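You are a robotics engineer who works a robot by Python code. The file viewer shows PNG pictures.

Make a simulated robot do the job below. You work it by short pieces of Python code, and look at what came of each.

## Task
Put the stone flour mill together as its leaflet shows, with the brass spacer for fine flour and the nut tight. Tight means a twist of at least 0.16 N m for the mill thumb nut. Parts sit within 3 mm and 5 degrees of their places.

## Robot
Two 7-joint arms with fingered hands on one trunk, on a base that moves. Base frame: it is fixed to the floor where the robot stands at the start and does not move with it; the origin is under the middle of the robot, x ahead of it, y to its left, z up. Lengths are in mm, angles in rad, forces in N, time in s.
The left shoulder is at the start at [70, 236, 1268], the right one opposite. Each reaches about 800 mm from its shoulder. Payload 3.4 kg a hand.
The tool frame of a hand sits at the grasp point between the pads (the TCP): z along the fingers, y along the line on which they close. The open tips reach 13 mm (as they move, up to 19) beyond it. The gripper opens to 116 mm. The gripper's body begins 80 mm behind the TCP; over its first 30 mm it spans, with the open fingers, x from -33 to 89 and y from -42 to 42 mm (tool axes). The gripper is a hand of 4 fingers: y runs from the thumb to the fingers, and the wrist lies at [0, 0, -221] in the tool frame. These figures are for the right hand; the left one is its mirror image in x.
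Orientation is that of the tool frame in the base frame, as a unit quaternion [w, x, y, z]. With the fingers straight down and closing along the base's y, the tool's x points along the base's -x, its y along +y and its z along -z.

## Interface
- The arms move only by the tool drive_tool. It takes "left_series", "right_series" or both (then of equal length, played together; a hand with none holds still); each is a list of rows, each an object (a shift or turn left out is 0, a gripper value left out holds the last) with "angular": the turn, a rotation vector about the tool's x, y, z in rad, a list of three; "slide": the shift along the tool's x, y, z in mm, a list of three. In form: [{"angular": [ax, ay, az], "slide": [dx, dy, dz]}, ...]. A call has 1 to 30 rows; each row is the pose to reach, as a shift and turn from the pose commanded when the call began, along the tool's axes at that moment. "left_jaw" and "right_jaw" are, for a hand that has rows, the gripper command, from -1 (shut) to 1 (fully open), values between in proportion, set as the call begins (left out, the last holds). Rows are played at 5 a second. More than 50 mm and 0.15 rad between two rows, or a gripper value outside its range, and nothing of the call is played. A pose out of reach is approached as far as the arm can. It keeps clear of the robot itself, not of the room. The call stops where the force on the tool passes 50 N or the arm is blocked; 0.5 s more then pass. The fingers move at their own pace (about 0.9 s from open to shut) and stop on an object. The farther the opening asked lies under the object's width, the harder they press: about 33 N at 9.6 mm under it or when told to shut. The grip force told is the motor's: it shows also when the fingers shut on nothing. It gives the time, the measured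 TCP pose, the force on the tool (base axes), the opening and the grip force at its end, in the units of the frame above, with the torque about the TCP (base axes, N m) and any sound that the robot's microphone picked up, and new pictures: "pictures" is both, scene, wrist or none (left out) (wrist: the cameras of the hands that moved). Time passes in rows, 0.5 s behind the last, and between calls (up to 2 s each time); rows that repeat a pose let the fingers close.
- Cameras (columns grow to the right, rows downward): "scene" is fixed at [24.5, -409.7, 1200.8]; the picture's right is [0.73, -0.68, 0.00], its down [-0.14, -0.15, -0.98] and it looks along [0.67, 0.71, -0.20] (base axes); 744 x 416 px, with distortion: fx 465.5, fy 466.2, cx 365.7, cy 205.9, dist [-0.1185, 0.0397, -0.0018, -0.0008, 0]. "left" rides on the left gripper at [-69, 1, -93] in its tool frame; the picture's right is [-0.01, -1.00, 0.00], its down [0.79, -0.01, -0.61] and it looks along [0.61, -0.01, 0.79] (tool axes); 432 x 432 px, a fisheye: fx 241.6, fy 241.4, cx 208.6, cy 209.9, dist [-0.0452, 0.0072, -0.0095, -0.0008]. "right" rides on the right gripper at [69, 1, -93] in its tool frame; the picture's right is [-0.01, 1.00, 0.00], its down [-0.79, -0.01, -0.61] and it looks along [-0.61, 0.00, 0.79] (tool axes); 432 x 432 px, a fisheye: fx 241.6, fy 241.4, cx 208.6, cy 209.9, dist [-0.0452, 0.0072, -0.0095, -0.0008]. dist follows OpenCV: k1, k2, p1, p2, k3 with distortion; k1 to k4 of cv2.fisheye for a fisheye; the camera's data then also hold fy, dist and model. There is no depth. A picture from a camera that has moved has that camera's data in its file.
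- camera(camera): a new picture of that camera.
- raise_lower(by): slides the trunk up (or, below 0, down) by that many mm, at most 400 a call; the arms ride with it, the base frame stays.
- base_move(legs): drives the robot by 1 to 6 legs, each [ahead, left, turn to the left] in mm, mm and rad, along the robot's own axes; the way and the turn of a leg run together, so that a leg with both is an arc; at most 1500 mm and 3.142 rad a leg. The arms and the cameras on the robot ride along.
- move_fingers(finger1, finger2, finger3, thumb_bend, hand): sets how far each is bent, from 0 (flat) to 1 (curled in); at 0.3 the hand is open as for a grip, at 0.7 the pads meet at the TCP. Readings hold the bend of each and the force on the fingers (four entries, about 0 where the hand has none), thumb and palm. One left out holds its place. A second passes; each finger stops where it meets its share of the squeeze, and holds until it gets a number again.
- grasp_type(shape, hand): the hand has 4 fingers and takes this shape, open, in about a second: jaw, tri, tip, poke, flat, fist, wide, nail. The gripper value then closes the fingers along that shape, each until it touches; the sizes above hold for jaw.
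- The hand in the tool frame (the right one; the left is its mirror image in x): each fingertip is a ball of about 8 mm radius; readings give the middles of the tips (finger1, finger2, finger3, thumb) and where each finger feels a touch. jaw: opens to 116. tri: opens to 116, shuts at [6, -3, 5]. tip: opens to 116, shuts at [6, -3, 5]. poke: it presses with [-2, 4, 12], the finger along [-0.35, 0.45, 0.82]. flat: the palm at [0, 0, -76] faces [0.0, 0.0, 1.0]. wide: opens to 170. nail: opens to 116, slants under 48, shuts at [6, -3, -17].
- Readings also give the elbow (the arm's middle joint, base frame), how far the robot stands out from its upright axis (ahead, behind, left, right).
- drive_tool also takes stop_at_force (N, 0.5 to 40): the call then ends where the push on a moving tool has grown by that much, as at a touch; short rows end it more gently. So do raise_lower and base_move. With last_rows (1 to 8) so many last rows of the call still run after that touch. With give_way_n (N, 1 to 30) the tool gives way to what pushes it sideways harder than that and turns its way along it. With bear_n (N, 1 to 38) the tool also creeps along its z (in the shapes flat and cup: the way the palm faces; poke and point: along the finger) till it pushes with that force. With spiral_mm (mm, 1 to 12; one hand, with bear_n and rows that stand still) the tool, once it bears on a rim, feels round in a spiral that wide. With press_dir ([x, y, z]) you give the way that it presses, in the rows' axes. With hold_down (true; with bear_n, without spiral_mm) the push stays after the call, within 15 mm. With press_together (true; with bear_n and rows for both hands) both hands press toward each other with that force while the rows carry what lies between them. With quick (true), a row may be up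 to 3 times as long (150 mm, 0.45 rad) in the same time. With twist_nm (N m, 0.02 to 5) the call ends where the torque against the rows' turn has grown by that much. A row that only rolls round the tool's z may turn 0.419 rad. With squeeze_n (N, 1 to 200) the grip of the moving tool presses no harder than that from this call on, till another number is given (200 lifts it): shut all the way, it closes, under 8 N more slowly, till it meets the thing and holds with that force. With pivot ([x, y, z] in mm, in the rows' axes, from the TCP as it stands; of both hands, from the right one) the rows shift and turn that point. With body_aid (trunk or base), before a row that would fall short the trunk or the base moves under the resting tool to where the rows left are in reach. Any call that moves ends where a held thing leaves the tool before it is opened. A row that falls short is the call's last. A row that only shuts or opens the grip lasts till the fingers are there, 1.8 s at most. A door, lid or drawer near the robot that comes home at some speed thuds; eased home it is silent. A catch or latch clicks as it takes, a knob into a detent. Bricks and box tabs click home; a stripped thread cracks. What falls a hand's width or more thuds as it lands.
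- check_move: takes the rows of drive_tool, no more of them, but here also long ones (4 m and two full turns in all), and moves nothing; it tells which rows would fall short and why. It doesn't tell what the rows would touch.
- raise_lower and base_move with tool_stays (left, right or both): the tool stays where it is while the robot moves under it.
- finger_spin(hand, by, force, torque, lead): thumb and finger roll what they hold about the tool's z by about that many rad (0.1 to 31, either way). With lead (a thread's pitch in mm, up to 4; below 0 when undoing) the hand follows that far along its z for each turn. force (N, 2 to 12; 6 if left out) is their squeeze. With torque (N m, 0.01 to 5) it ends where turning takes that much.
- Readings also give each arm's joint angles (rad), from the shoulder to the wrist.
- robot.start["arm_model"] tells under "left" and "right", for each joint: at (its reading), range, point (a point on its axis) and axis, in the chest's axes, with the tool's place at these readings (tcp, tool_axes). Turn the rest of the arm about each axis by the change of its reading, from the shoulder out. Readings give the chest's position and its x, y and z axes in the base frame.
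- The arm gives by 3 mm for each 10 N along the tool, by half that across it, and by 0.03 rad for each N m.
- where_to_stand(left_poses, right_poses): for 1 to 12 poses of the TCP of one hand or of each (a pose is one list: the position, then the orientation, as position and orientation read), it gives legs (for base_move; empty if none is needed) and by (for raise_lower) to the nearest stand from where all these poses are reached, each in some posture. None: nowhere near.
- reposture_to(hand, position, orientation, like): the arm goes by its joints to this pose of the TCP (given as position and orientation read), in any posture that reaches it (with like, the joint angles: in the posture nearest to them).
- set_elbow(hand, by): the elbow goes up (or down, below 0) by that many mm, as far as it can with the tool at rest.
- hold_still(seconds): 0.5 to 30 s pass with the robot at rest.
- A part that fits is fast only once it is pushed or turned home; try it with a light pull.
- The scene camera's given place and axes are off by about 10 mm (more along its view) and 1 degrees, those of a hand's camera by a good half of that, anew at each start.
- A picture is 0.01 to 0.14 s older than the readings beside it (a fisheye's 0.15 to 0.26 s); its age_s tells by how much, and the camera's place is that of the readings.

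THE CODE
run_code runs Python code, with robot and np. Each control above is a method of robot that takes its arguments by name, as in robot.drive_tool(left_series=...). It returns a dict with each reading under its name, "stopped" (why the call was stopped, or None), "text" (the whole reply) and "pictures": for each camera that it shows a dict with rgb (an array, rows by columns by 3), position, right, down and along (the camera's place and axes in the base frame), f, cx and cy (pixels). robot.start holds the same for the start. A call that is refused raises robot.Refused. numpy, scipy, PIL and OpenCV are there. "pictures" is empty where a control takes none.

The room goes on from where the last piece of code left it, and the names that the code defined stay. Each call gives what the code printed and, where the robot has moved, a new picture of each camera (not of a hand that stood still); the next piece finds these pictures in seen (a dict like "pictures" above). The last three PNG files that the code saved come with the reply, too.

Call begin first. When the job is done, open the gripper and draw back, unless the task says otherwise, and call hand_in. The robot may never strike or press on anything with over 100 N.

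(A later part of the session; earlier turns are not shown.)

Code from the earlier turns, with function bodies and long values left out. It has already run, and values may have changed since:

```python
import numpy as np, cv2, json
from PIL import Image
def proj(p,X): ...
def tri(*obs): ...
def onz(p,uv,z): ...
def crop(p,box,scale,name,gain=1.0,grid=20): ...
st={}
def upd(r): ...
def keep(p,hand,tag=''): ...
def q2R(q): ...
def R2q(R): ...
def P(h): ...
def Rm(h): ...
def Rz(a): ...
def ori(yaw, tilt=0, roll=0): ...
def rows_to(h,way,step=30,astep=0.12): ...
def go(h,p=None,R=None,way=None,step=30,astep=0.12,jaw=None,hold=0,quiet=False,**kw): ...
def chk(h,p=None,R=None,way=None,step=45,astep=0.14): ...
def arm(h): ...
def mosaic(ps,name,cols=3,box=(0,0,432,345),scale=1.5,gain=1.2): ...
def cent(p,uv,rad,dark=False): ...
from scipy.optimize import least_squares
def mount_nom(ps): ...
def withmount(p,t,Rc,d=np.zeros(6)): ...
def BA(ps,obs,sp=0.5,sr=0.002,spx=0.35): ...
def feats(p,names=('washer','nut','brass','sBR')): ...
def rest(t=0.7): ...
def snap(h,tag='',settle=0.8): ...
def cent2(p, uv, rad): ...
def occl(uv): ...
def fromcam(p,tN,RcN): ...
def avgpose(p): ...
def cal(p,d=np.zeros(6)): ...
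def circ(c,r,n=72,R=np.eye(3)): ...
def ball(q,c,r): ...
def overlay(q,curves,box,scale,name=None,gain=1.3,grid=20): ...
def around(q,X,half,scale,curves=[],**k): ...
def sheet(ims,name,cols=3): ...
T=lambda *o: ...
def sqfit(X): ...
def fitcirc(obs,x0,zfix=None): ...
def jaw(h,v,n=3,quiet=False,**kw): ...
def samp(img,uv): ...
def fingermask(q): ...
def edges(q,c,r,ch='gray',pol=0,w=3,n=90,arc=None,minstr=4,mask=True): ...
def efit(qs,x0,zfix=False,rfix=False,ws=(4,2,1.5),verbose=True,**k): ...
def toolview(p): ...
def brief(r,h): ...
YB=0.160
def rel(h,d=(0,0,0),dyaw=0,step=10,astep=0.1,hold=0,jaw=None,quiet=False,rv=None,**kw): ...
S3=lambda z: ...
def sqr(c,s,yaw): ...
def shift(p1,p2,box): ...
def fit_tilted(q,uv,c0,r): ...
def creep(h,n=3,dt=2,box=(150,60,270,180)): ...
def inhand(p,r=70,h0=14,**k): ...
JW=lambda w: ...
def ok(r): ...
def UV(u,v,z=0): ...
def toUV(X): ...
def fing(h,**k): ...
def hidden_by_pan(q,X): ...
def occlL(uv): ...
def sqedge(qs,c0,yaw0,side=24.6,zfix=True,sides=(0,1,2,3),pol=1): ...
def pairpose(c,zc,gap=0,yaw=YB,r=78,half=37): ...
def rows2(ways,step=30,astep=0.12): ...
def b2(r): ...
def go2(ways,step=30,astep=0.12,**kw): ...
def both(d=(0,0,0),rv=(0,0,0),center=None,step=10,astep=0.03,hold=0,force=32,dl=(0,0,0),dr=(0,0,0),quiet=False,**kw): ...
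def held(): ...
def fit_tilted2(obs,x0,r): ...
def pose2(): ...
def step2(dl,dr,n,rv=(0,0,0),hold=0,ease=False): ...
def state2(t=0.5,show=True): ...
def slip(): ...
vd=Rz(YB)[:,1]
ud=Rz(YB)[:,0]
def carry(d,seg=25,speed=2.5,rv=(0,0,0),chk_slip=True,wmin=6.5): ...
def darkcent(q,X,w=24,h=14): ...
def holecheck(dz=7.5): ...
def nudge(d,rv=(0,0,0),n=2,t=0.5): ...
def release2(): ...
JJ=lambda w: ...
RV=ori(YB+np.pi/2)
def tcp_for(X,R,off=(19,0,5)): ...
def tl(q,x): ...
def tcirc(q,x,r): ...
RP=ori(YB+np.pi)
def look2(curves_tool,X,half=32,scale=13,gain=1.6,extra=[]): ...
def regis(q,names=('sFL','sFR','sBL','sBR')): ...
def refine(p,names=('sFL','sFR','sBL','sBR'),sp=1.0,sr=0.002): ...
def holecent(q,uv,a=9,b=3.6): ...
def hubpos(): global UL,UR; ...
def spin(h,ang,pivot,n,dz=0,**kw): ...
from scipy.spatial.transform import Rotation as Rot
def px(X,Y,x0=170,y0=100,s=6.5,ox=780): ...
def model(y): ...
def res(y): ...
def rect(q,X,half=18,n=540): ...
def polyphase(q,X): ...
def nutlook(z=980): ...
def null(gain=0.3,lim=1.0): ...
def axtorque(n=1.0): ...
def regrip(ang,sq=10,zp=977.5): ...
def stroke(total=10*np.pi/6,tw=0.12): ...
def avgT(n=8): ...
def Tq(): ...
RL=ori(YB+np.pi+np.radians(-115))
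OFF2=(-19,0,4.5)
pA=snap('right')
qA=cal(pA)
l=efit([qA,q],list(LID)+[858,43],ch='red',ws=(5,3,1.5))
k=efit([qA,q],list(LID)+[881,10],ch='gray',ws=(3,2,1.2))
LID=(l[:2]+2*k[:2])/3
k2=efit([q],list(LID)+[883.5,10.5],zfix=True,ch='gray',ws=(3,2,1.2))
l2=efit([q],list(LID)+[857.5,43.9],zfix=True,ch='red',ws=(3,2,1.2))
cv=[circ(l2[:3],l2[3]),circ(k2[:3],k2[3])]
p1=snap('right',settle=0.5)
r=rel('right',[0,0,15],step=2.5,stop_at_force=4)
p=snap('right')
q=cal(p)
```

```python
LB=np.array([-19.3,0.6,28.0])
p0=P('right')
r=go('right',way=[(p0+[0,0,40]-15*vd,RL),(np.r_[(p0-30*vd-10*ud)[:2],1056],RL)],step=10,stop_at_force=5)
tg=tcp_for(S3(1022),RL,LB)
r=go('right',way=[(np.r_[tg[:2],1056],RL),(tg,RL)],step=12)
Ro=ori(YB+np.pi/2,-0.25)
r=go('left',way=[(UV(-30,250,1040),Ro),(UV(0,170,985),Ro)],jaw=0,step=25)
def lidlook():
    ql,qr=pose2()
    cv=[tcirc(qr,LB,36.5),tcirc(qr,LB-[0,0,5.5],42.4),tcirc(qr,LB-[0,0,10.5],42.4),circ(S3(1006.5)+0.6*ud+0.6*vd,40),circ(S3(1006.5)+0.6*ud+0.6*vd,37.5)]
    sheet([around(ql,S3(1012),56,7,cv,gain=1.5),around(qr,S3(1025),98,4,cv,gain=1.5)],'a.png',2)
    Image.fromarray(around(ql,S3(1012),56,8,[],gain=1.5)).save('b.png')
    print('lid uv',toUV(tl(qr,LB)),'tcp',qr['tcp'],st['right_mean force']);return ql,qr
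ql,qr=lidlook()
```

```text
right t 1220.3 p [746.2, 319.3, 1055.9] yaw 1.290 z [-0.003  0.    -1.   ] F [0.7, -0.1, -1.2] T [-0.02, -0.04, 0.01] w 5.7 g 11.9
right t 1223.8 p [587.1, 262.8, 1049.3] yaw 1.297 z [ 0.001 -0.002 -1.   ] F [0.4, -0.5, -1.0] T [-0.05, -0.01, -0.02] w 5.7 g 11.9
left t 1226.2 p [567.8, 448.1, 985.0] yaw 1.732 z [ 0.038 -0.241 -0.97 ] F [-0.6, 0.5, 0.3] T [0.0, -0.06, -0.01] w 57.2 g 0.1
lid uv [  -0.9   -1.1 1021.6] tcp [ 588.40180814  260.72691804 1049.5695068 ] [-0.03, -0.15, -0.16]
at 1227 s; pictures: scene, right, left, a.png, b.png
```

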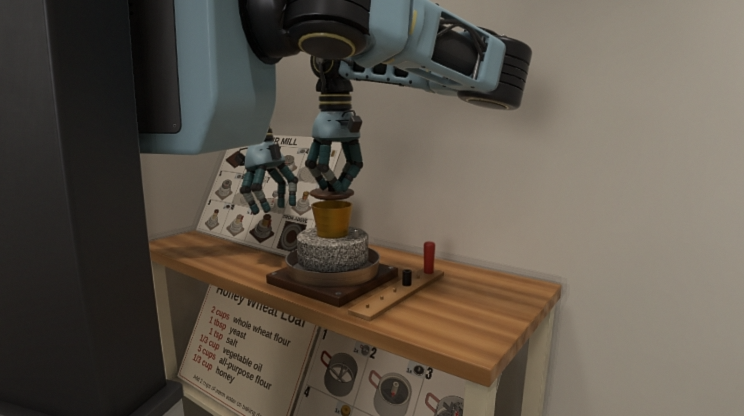

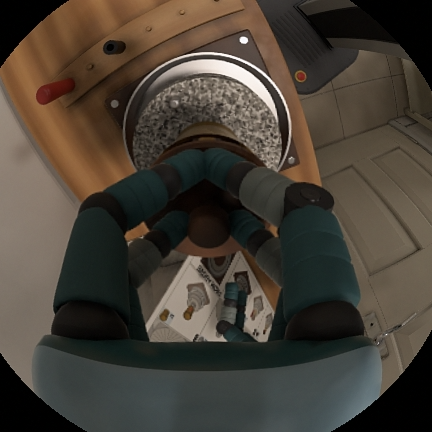

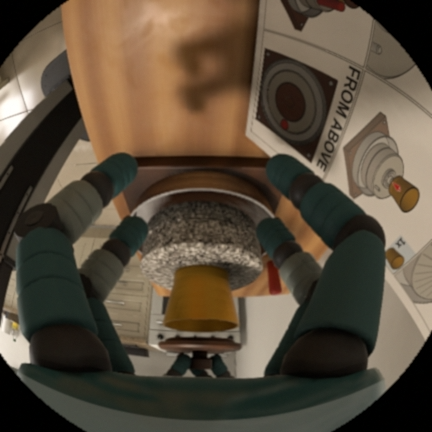

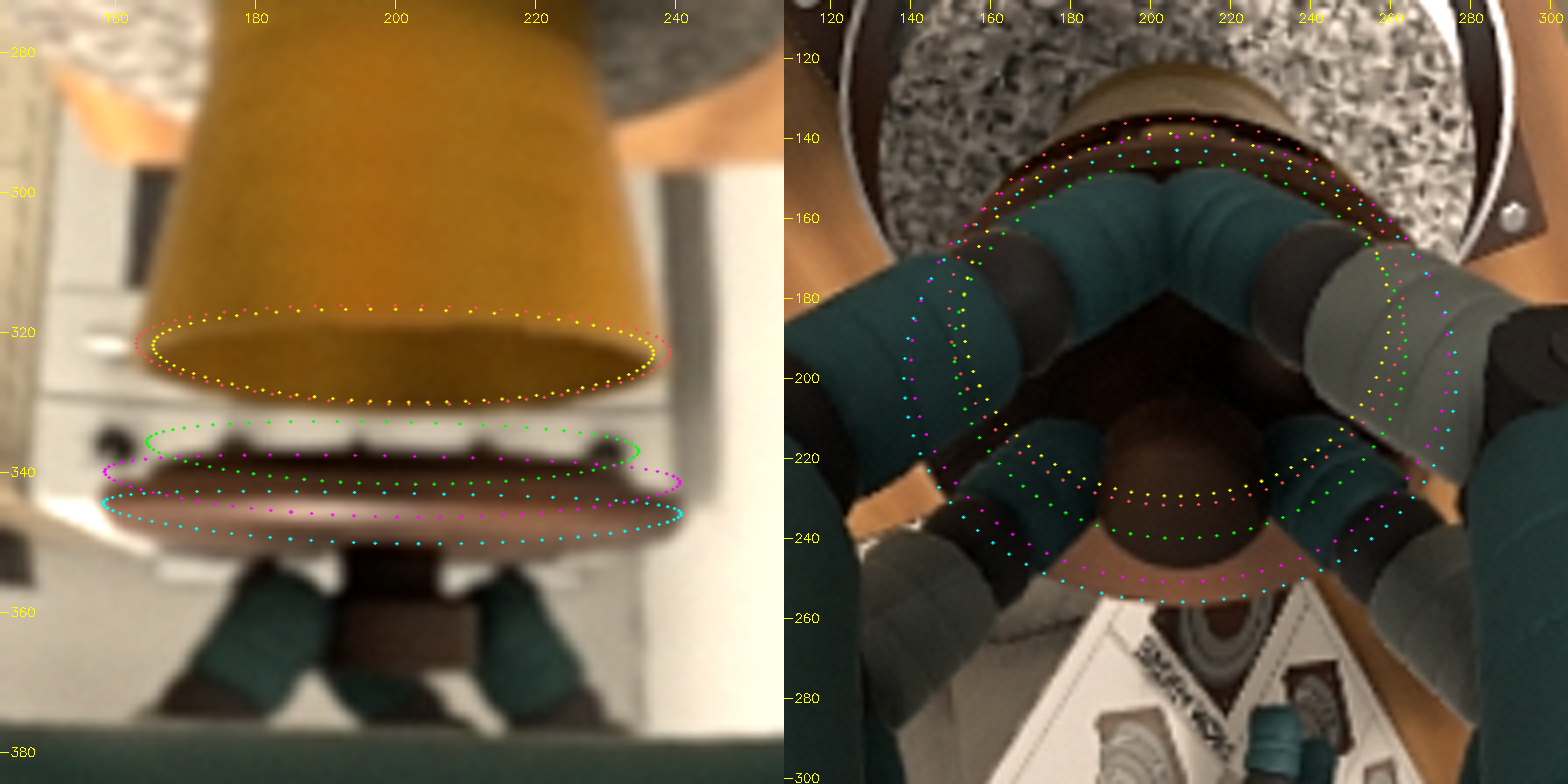

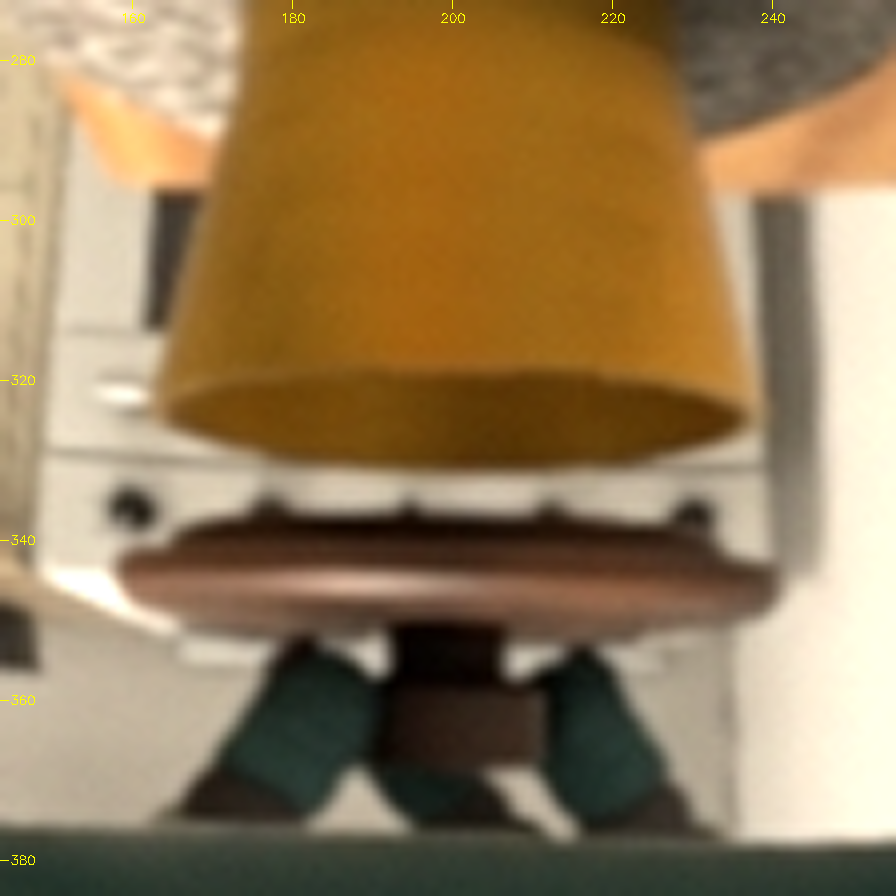

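```python
r=upd(robot.drive_tool(right_series=[{'angular':[0,0.025,0]},{'angular':[0,0.05,0]}],pivot=[-20.5,0.6,28]))
LB=np.array([-20.5,0.6,27.5])
r=rel('right',1.2*ud+0.4*vd+[0,0,-12],step=2,stop_at_force=3)
def lidlook():
    ql,qr=pose2()
    Rl=qr['R']@Rot.from_rotvec([0,-0.05,0]).as_matrix();c0=tl(qr,LB)
    cv=[circ(c0,36,R=Rl),circ(c0-5.5*Rl[:,2],42.4,R=Rl),circ(c0-10*Rl[:,2],42.4,R=Rl),circ(S3(1006.5)+0.6*ud+0.6*vd,40),circ(S3(1006.5)+0.6*ud+0.6*vd,37.5)]
    sheet([around(ql,S3(1012),49,8,[],gain=1.5),around(qr,S3(1025),98,4,cv,gain=1.5)],'a.png',2)
    print('lid uv',toUV(tl(qr,LB)),'tcp',qr['tcp'],st['right_mean force']);return ql,qr
ql,qr=lidlook()
```

```text
right t 1230.1 p [589.5, 265.2, 1039.4] yaw 1.297 z [-0.019 -0.044 -0.999] F [0.5, -0.7, -0.2] T [-0.02, 0.01, -0.01] w 5.7 g 12.2
lid uv [   0.8    2.7 1010.7] tcp [ 589.58238531  264.89731332 1039.11405313] [-0.03, -0.06, -0.37]
at 1231 s; pictures: scene, right, a.png
```

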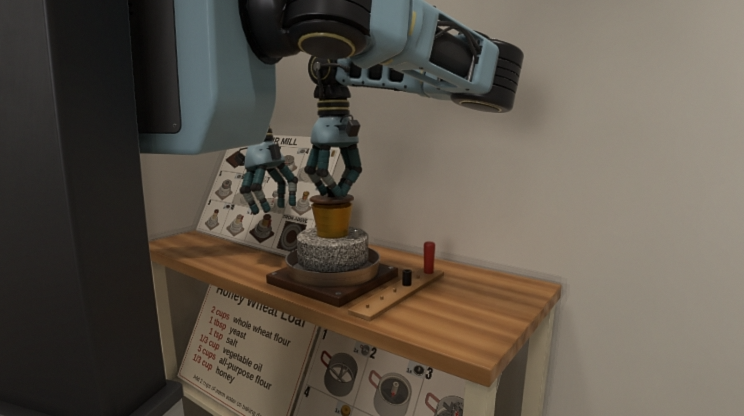

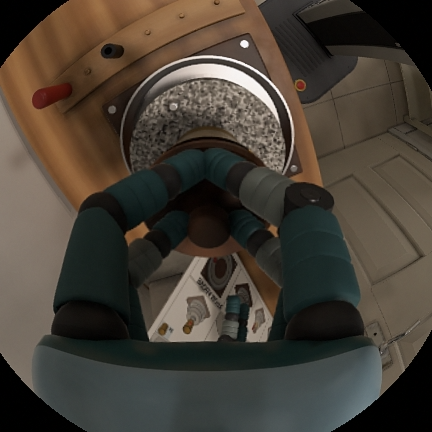

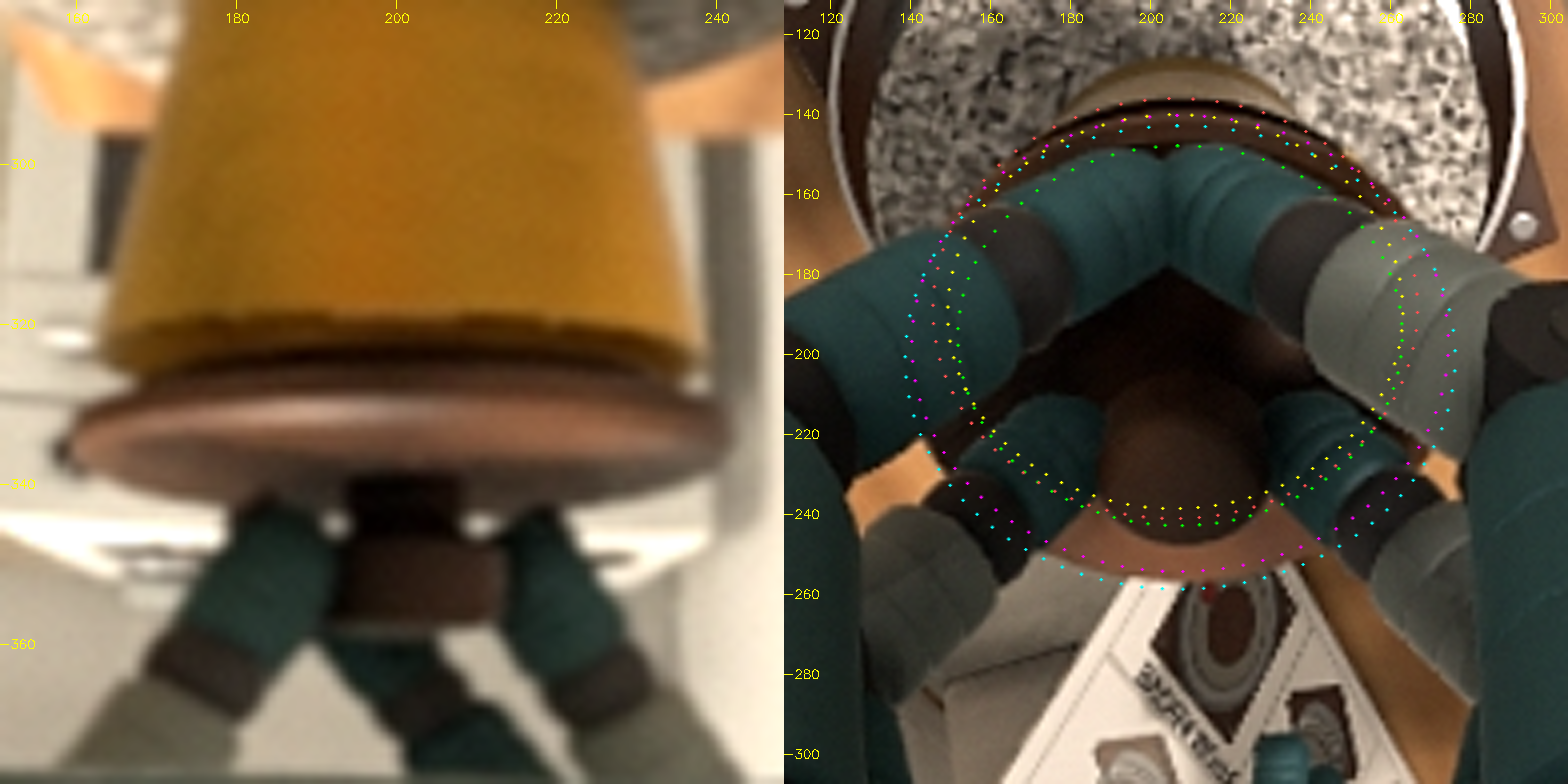

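```python
r=rel('right',0.1*ud-1.4*vd,step=1)
r=rel('right',[0,0,-13],step=0.8,stop_at_force=2.5)
ql,qr=lidlook()
print(st['right_finger forces'])
```

```text
right t 1231.3 p [590.2, 263.3, 1039.0] yaw 1.297 z [-0.019 -0.044 -0.999] F [0.6, -0.2, -0.4] T [0.02, 0.0, -0.01] w 5.7 g 11.4
right t 1234.9 p [591.0, 262.4, 1028.8] yaw 1.297 z [-0.017 -0.043 -0.999] F [-1.2, 0.3, 1.9] T [0.03, -0.02, 0.02] w 5.7 g 12.2
   >> stopped in row 16 (right hand): the force on the tool changed by as much as was asked; the commanded pose now lies on the row's line, as far along as the tool got
lid uv [   1.9    0.2 1000.5] tcp [ 591.09639237  262.60300483 1028.95215274] [-1.08, -0.1, 1.64]
[0.0, 12.0, 10.7, 0.0, 0.1, 0.1]
at 1235 s; pictures: scene, right, a.png
```

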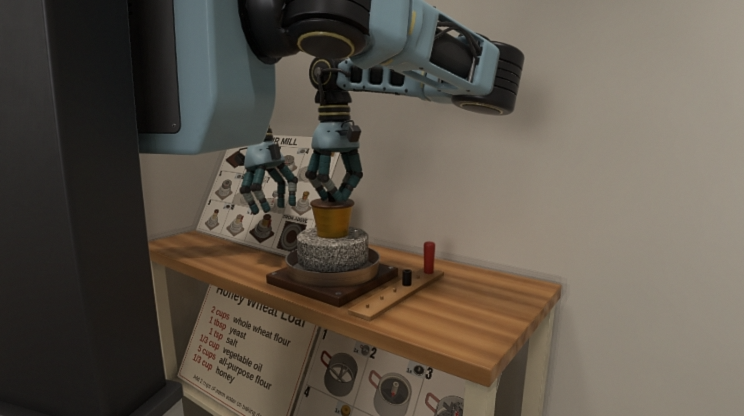

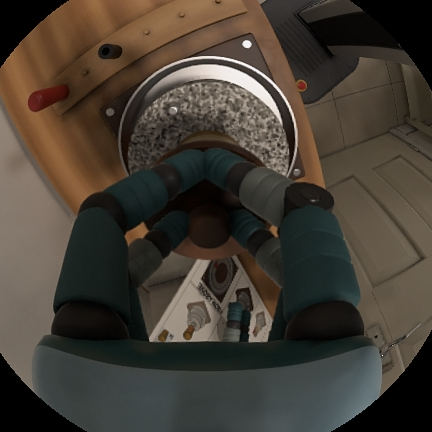

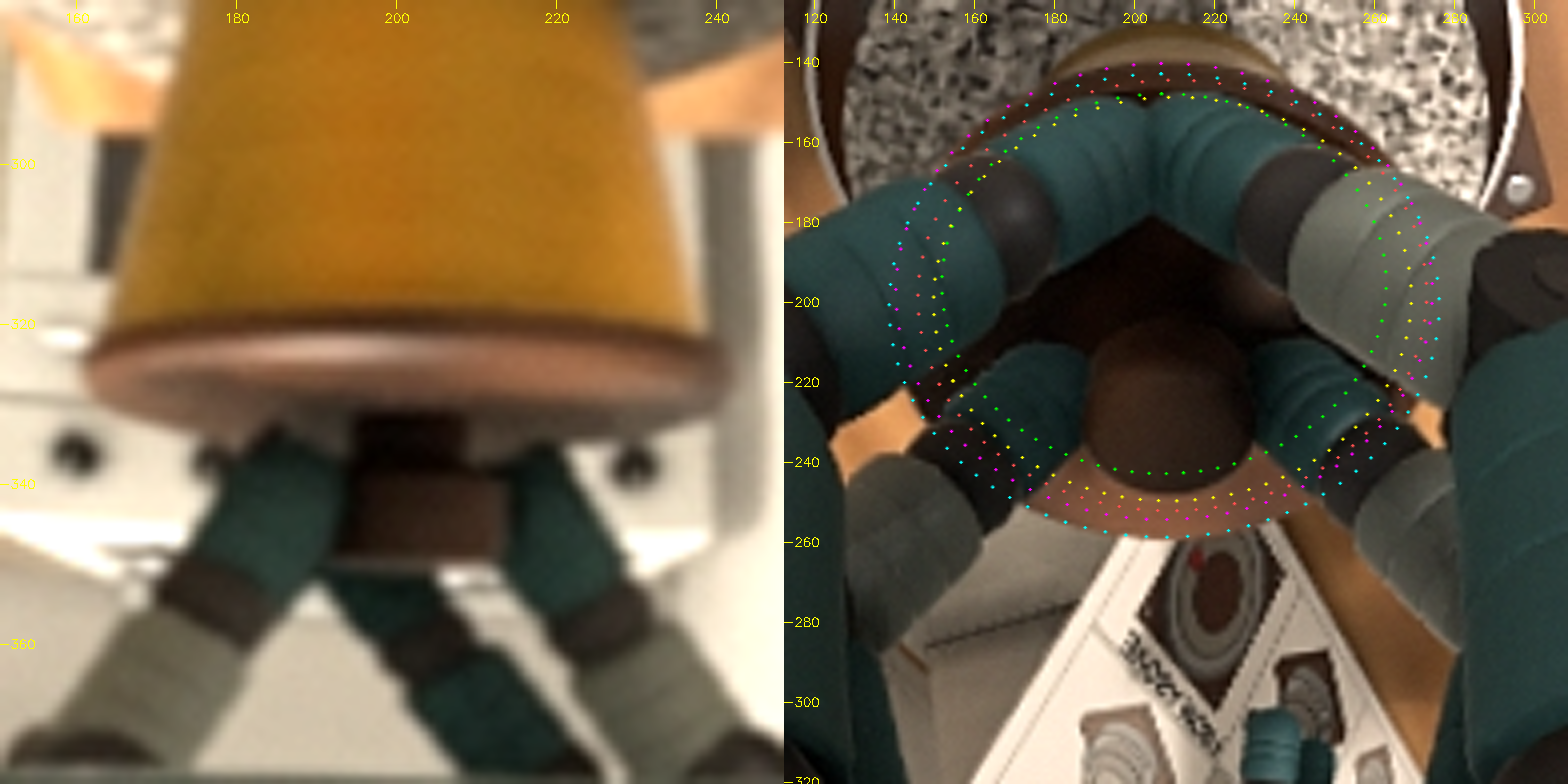

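```python
r=rel('right',[-0.4,0,0.3],step=1)
r=jaw('right',JJ(40),n=4,squeeze_n=200)
r=rel('right',[0,0,45],step=5,stop_at_force=3)
ql,qr=pose2()
lz=efit([qr],list(S3(1011))+[42.4],zfix=True,ch='red',ws=(3,2,1.2));print(toUV(lz[:3]))
A=around(ql,S3(1005),56,7,[circ(S3(1011),42.4),circ(S3(946.5),30.7)],gain=1.5)
B=around(qr,S3(1011),98,4,[circ(S3(1011),42.4)],gain=1.5)
sheet([A,B],'a.png',2)
r=go('right',way=[(UV(30,-110,1075),RV),(UV(95,-200,1000),RV)],step=20,jaw=JJ(60))
pH1=snap('right');qH1=refine(pH1)
r=go('right',way=[(UV(99,-146,985),RP)],step=20)
pH2=snap('right');qH2=refine(pH2)
H0=UV(118,-146,940)
cv=[circ(H0,10),circ(UV(118,-146,860),8)]
sheet([around(qH1,UV(118,-146,905),70,5.5,cv,gain=1.4),around(qH2,UV(118,-146,925),70,5.5,cv,gain=1.4)],'b.png',2)
```

```text
right t 1235.8 p [590.9, 262.5, 1029.0] yaw 1.297 z [-0.017 -0.043 -0.999] F [-0.9, -0.6, 0.7] T [0.0, 0.01, -0.01] w 5.7 g 12.2
right t 1237.4 p [590.7, 262.9, 1029.3] yaw 1.297 z [-0.019 -0.044 -0.999] F [-0.12, 0.16, -0.03] T [0.02, 0.0, 0.02] w 41.2 g 0.1
   tips [[18.8, 28.0, 4.8], [-19.0, 27.9, 4.6], [-18.9, -29.1, 5.2], [18.0, -27.9, 3.5]] ff [0.1, 0.0, 0.1, 0.0, 0.0, 0.0] bend [0.56, 0.56, 0.56, 0.55]
right t 1239.8 p [588.4, 261.6, 1074.6] yaw 1.297 z [-0.017 -0.043 -0.999] F [0.0, 0.6, 0.3] T [0.02, -0.01, 0.01] w 41.2 g 0.1
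[ 594.05  281.1  1011.     43.36] mad 0.20 [68]
[   0.4    0.2 1011. ]
right t 1243.7 p [720.4, 98.8, 999.9] yaw 1.727 z [ 0.004 -0.001 -1.   ] F [0.2, 0.1, 0.2] T [0.02, -0.03, -0.02] w 59.7 g 0.0
right t 1247.8 p [714.6, 151.7, 984.6] yaw -2.973 z [-0.004 -0.002 -1.   ] F [1.1, 0.7, 0.0] T [0.0, 0.02, 0.03] w 59.7 g 0.0
at 1249 s; pictures: scene, right, a.png, b.png
```

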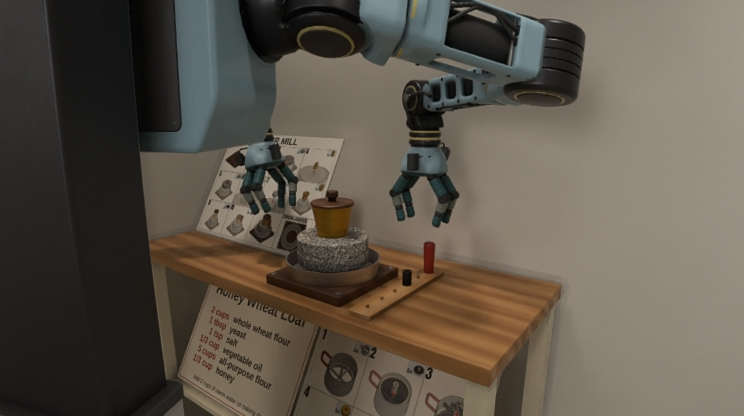

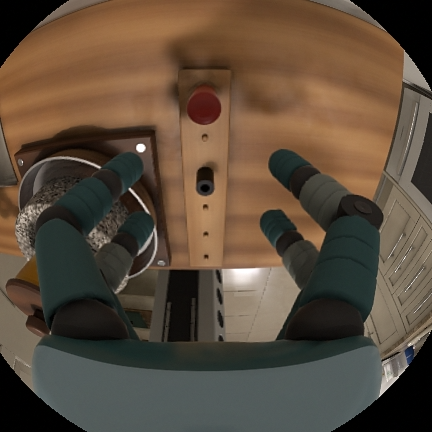

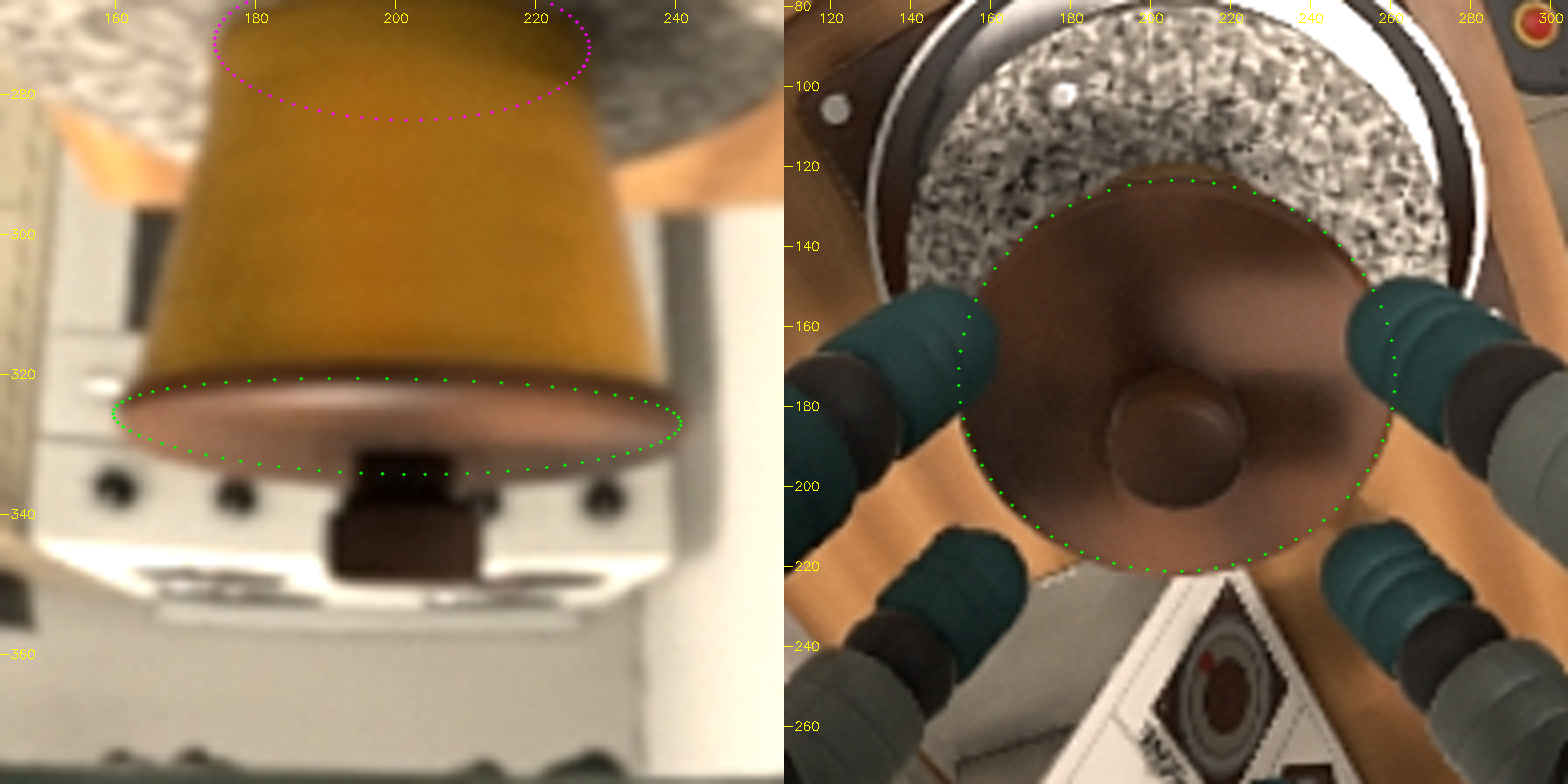

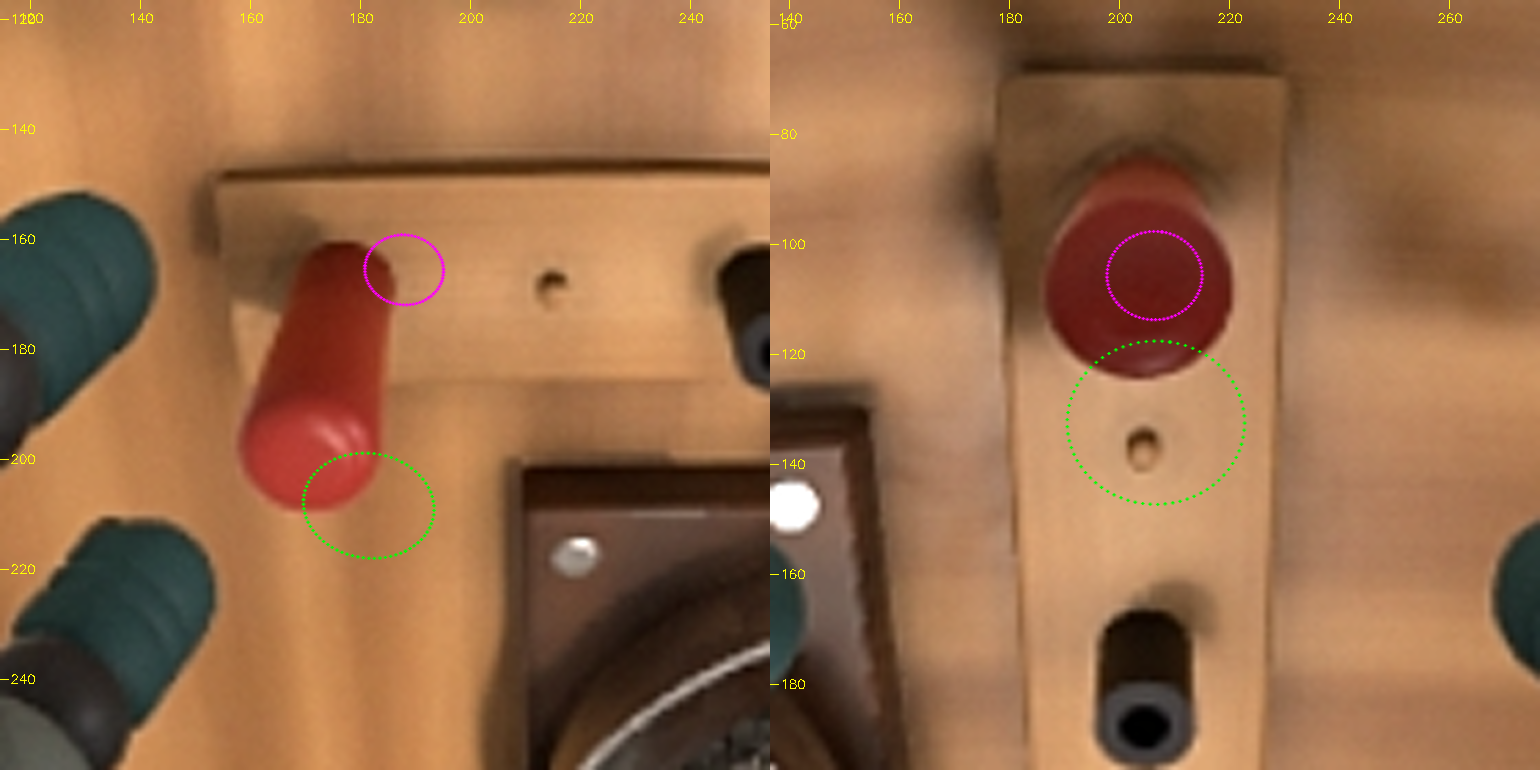

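```python
def fit_pts(obs,x0,zfix=False):
    def res(y):
        z=x0[2] if zfix else y[2];o=[]
        for q_,uv in obs:
            X=onz(q_,uv,z);o.append(np.hypot(*(X[:2]-y[:2]))-y[3])
        return np.r_[o,(y[2]-x0[2])*1e-3]
    so=least_squares(res,x0);print(toUV(so.x[:3]),so.x[3].round(2),np.abs(so.fun).max().round(2));return so.x
top=fit_pts([(qH1,u) for u in [(157.8,197),(183.4,198),(170,209.2),(160.5,204.5),(179.5,205.5)]]+[(qH2,u) for u in [(186.3,108.5),(220.7,108),(203.5,124.4),(191,119.5),(216,119.5),(203.5,91.8)]],list(UV(130,-144,925))+[11])
foot=fit_pts([(qH1,u) for u in [(177.5,160.3),(172,162.3),(183.5,162.8),(186.2,167)]]+[(qH2,u) for u in [(204.3,84),(198,86),(211,86.5)]],list(UV(130,-144,860))+[9],zfix=True)
cv=[circ(top[:3],top[3]),circ(foot[:3],foot[3])]
sheet([around(qH1,UV(128,-146,900),48,8,cv,gain=1.4),around(qH2,UV(128,-146,920),48,8,cv,gain=1.4)],'b.png',2)
print('wall-side table edge',toUV(onz(qH2,(215,8),849.5)))
```

```text
[ 129.9 -144.1  922.1] 11.68 0.76
[ 129.7 -143.6  860. ] 9.45 0.27
wall-side table edge [ 217.9 -154.2  849.5]
at 1249 s; pictures: b.png
```

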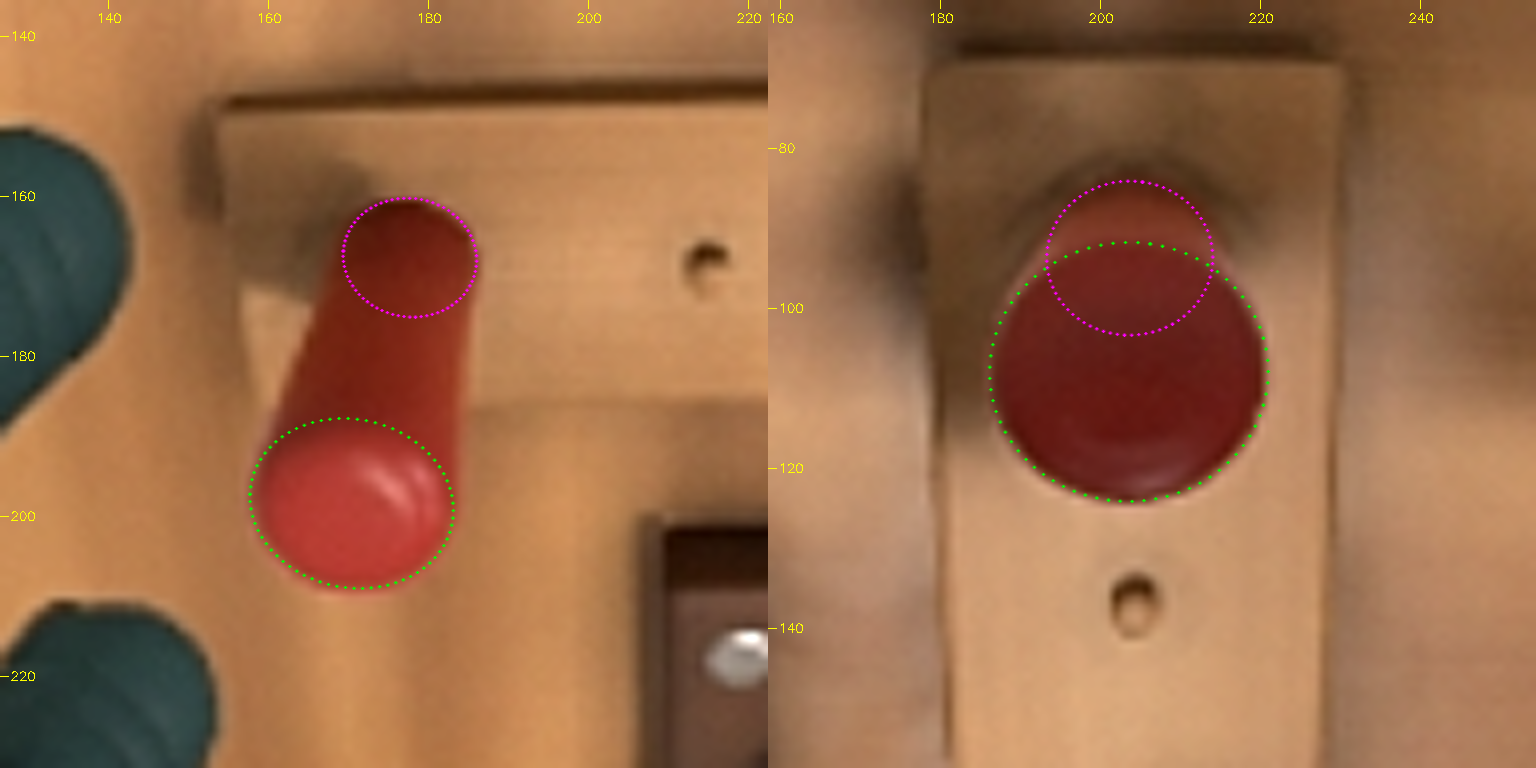

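```python
HD=(top[:2]+foot[:2])/2
r=go('right',way=[(UV(110,-160,985),ori(YB+3*np.pi/4)),(tcp_for(np.r_[HD,945],RV,OFF2),RV)],step=12,jaw=JJ(40))
r=go('right',tcp_for(np.r_[HD,904],RV,OFF2),RV,step=3,stop_at_force=2.5)
p=snap('right');q=cal(p)
cv=[circ(top[:3],top[3]),circ(foot[:3],foot[3]),circ(np.r_[HD,904],10.8)]
Image.fromarray(around(q,np.r_[HD,900],64,7,cv,gain=1.5)).save('a.png');print(q['R'].T@(np.r_[HD,904]-q['tcp']),st['right_finger forces'])
```

```text
right t 1251.9 p [747.9, 141.1, 948.6] yaw 1.729 z [-0.003  0.003 -1.   ] F [0.4, -0.1, 0.3] T [-0.01, -0.03, -0.01] w 38.7 g 0.0
right t 1255.2 p [746.7, 141.7, 909.4] yaw 1.734 z [ 0.002 -0.004 -1.   ] F [0.3, 0.3, 0.0] T [0.0, 0.0, -0.04] w 38.7 g 0.1
[-18.07680326  -0.7014202    5.38606666] [0.0, 0.1, 0.1, 0.0, 0.0, 0.0]
at 1256 s; pictures: scene, right, a.png
```

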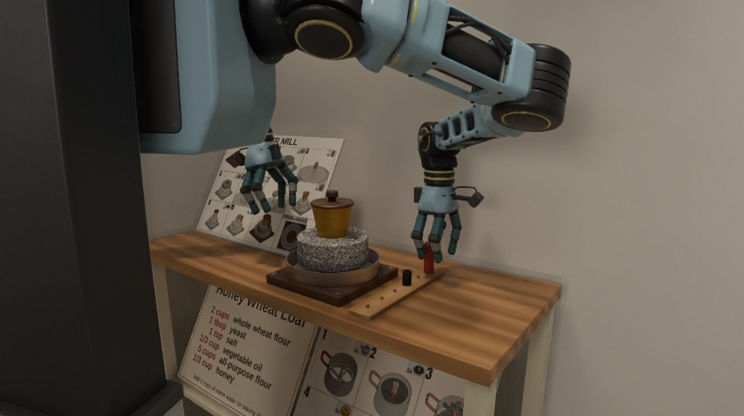

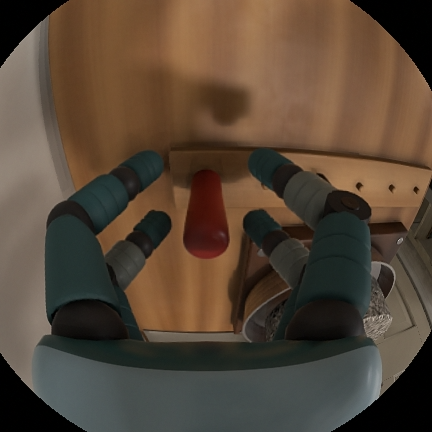

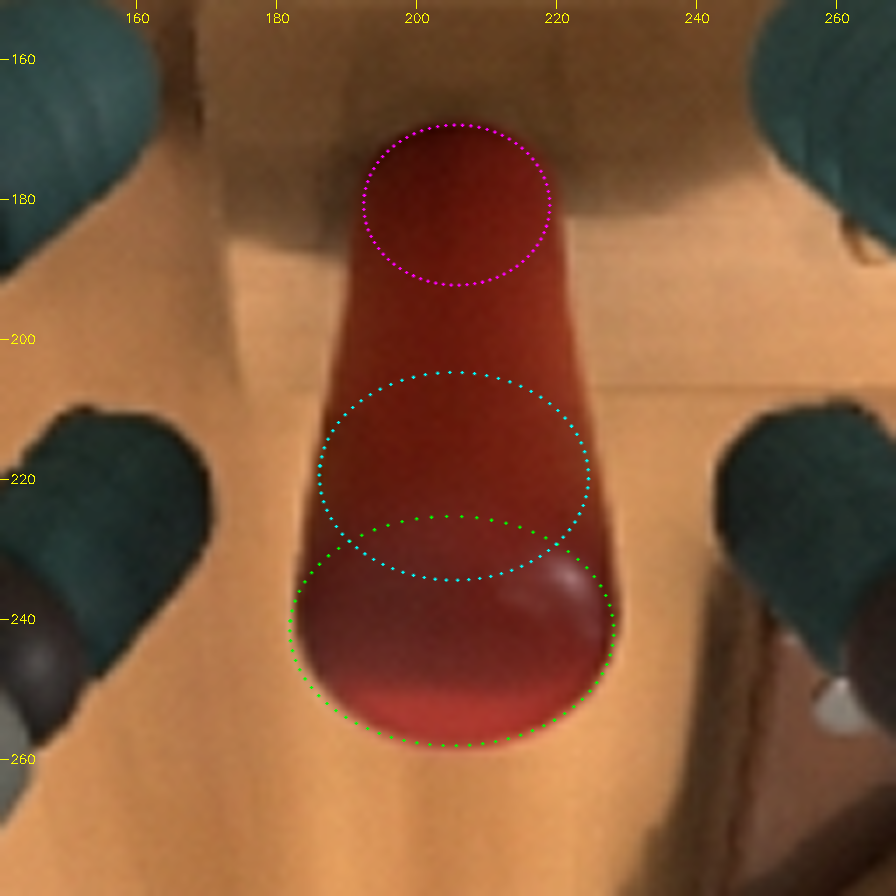

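```python
R=Rm('right')
r=rel('right',0.8*R[:,0]-0.8*R[:,1],step=1)
r=jaw('right',-1,n=9,squeeze_n=14)
print(st['right_touch'],st['right_mean force'])
p1=snap('right',settle=0.5);q1=cal(p1);print('foot in tool',q1['R'].T@(foot[:3]-q1['tcp']))
r=rel('right',[0,0,20],step=2,stop_at_force=5)
p=snap('right');q=cal(p)
print(st['right_fingertips'],st['right_touch'],st['right_finger forces'],st['right_mean force'])
sheet([crop(x,(150,150,270,270),6.4,None,1.8) for x in (p1,p)],'a.png',2)
```

```text
right t 1256.6 p [748.9, 142.0, 910.0] yaw 1.734 z [ 0.002 -0.004 -1.   ] F [-0.1, 0.0, -0.2] T [-0.04, 0.0, -0.02] w 38.7 g 0.1
right t 1263.3 p [748.4, 141.8, 909.1] yaw 1.734 z [ 0.002 -0.004 -1.   ] F [0.06, 0.14, 0.02] T [-0.02, 0.03, 0.0] w 7.6 g 13.9
   tips [[18.9, 5.2, 2.6], [-18.9, 19.0, 4.2], [-19.1, -15.5, 3.7], [18.2, -5.6, 2.7]] ff [0.2, 12.4, 12.4, 0.1, 0.0, 0.1] bend [0.72, 0.63, 0.65, 0.73]
[None, [-18.2, 13.4, 4.1], [-18.1, -10.4, 4.0], None] [0.06, 0.14, 0.02]
foot in tool [-19.12479923   0.28026987  49.27465896]
right t 1266.4 p [748.1, 141.5, 929.9] yaw 1.734 z [ 0.002 -0.004 -1.   ] F [-0.7, 0.1, 0.0] T [-0.01, 0.02, -0.02] w 7.6 g 13.8
[[18.9, 5.2, 2.6], [-18.9, 19.0, 4.2], [-19.1, -15.5, 3.7], [18.2, -5.6, 2.7]] [None, [-18.4, 13.9, 3.9], [-17.9, -10.4, 4.7], None] [0.1, 12.4, 12.4, 0.1, 0.0, 0.1] [0.31, 0.38, -0.17]
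at 1267 s; pictures: scene, right, a.png
```

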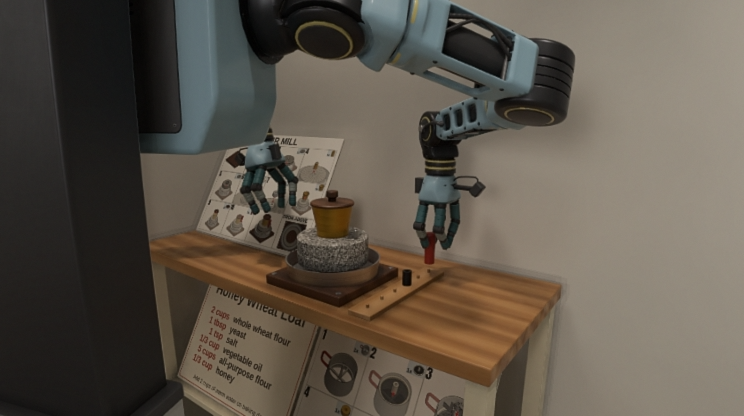

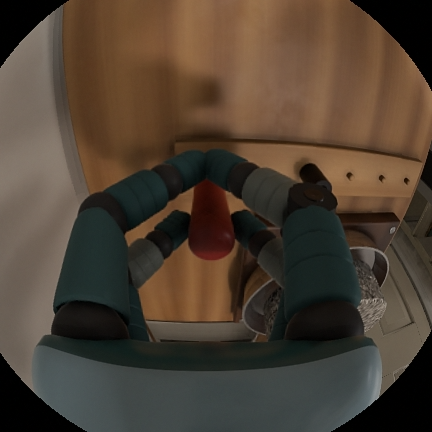

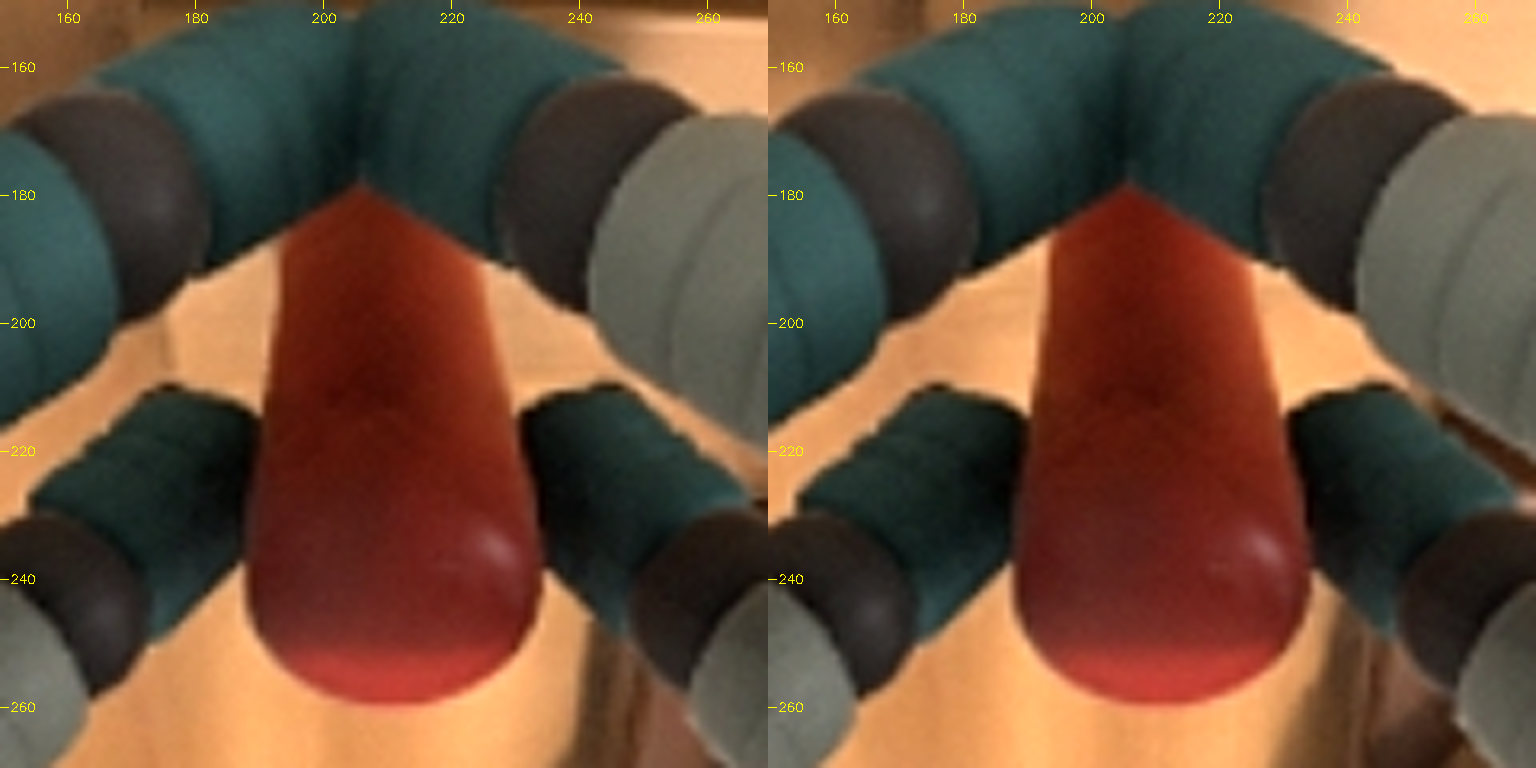

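```python
HF=np.array([-19.1,1.2,49.3]);PEG=UV(0.8,-56.7)[:2]
r=rel('right',[0,0,100],step=10)
r=go('right',way=[(tcp_for(UV(30,-110,980),RV,HF),RV),(tcp_for(UV(0.8,-66,974),RV,HF),RV)],step=10,stop_at_force=4)
Ro2=ori(YB+np.pi,-0.2);print(Ro2[:,2]@ud)
wayL=[(UV(-80,200,1010),ori(YB+np.pi/2+0.5)),(UV(-150,110,1000),ori(YB+np.pi/2+1.1)),(UV(-155,20,985),ori(YB+np.pi,-0.1)),(UV(-135,-57,965),Ro2)]
c_=chk('left',way=wayL)
```

```text
right t 1272.0 p [748.1, 139.9, 1030.0] yaw 1.734 z [ 0.002 -0.004 -1.   ] F [0.3, -0.4, 0.6] T [0.01, -0.02, -0.01] w 7.6 g 13.9
right t 1278.9 p [609.3, 198.8, 1023.0] yaw 1.729 z [ 0.001  0.007 -1.   ] F [-0.9, 0.1, 0.1] T [0.0, -0.03, 0.01] w 7.6 g 14.6
0.19866933079506133
every row is in reach
left fingertips at the last pose, as now bent (base frame): [[457.0, 163.0, 957.0], [494.0, 170.0, 964.0], [482.0, 242.0, 964.0], [445.0, 236.0, 957.0]]
at 1279 s; pictures: scene, right
```

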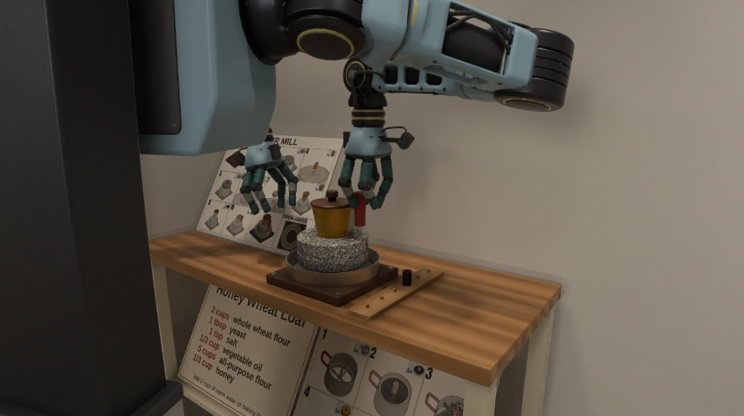

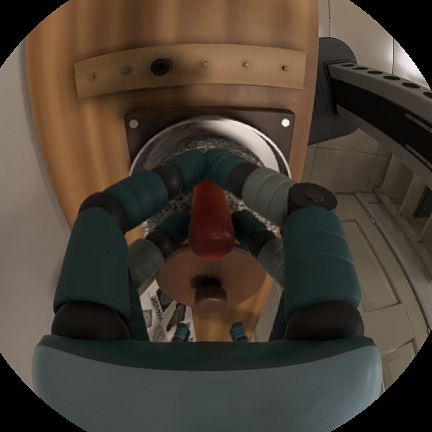

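```python
r=go('left',way=wayL[:2],step=20,jaw=0.2)
r=go('left',way=wayL[2:],step=15,stop_at_force=5)
def hlook():
    ql,qr=pose2()
    cv=[tcirc(qr,HF,9.5),circ(np.r_[PEG,965],3.8),circ(np.r_[PEG,946.5],3.8),np.array([np.r_[PEG,940],np.r_[PEG,1040]]),tcirc(qr,(-19.1,2.3,-12.8),11.5)]
    sheet([around(ql,np.r_[PEG,980],48,8,cv,gain=1.5,grid=10),around(qr,np.r_[PEG,1000],64,6,cv,gain=1.5)],'a.png',2)
    s=robot.camera(camera='scene')['pictures']['scene']
    Image.fromarray(crop(s,(325,180,395,255),10,None,1.4,grid=10)).save('b.png')
    print('foot uv',toUV(tl(qr,HF)),'tcp',qr['tcp'].round(1),st['right_mean force']);return ql,qr
ql,qr=hlook()
```

```text
left t 1283.8 p [428.6, 364.9, 999.2] yaw 2.830 z [-0.002  0.002 -1.   ] F [0.2, 0.9, -0.2] T [0.03, -0.02, -0.03] w 68.8 g 0.2
left t 1291.3 p [469.3, 202.8, 966.0] yaw -2.979 z [ 0.191  0.032 -0.981] F [-0.3, -0.1, -0.1] T [0.03, 0.02, 0.03] w 68.8 g 0.1
foot uv [  1.4 -64.9 973.3] tcp [ 609.6  197.8 1022.5] [0.14, 0.01, 0.11]
at 1293 s; pictures: scene, left, a.png, b.png
```

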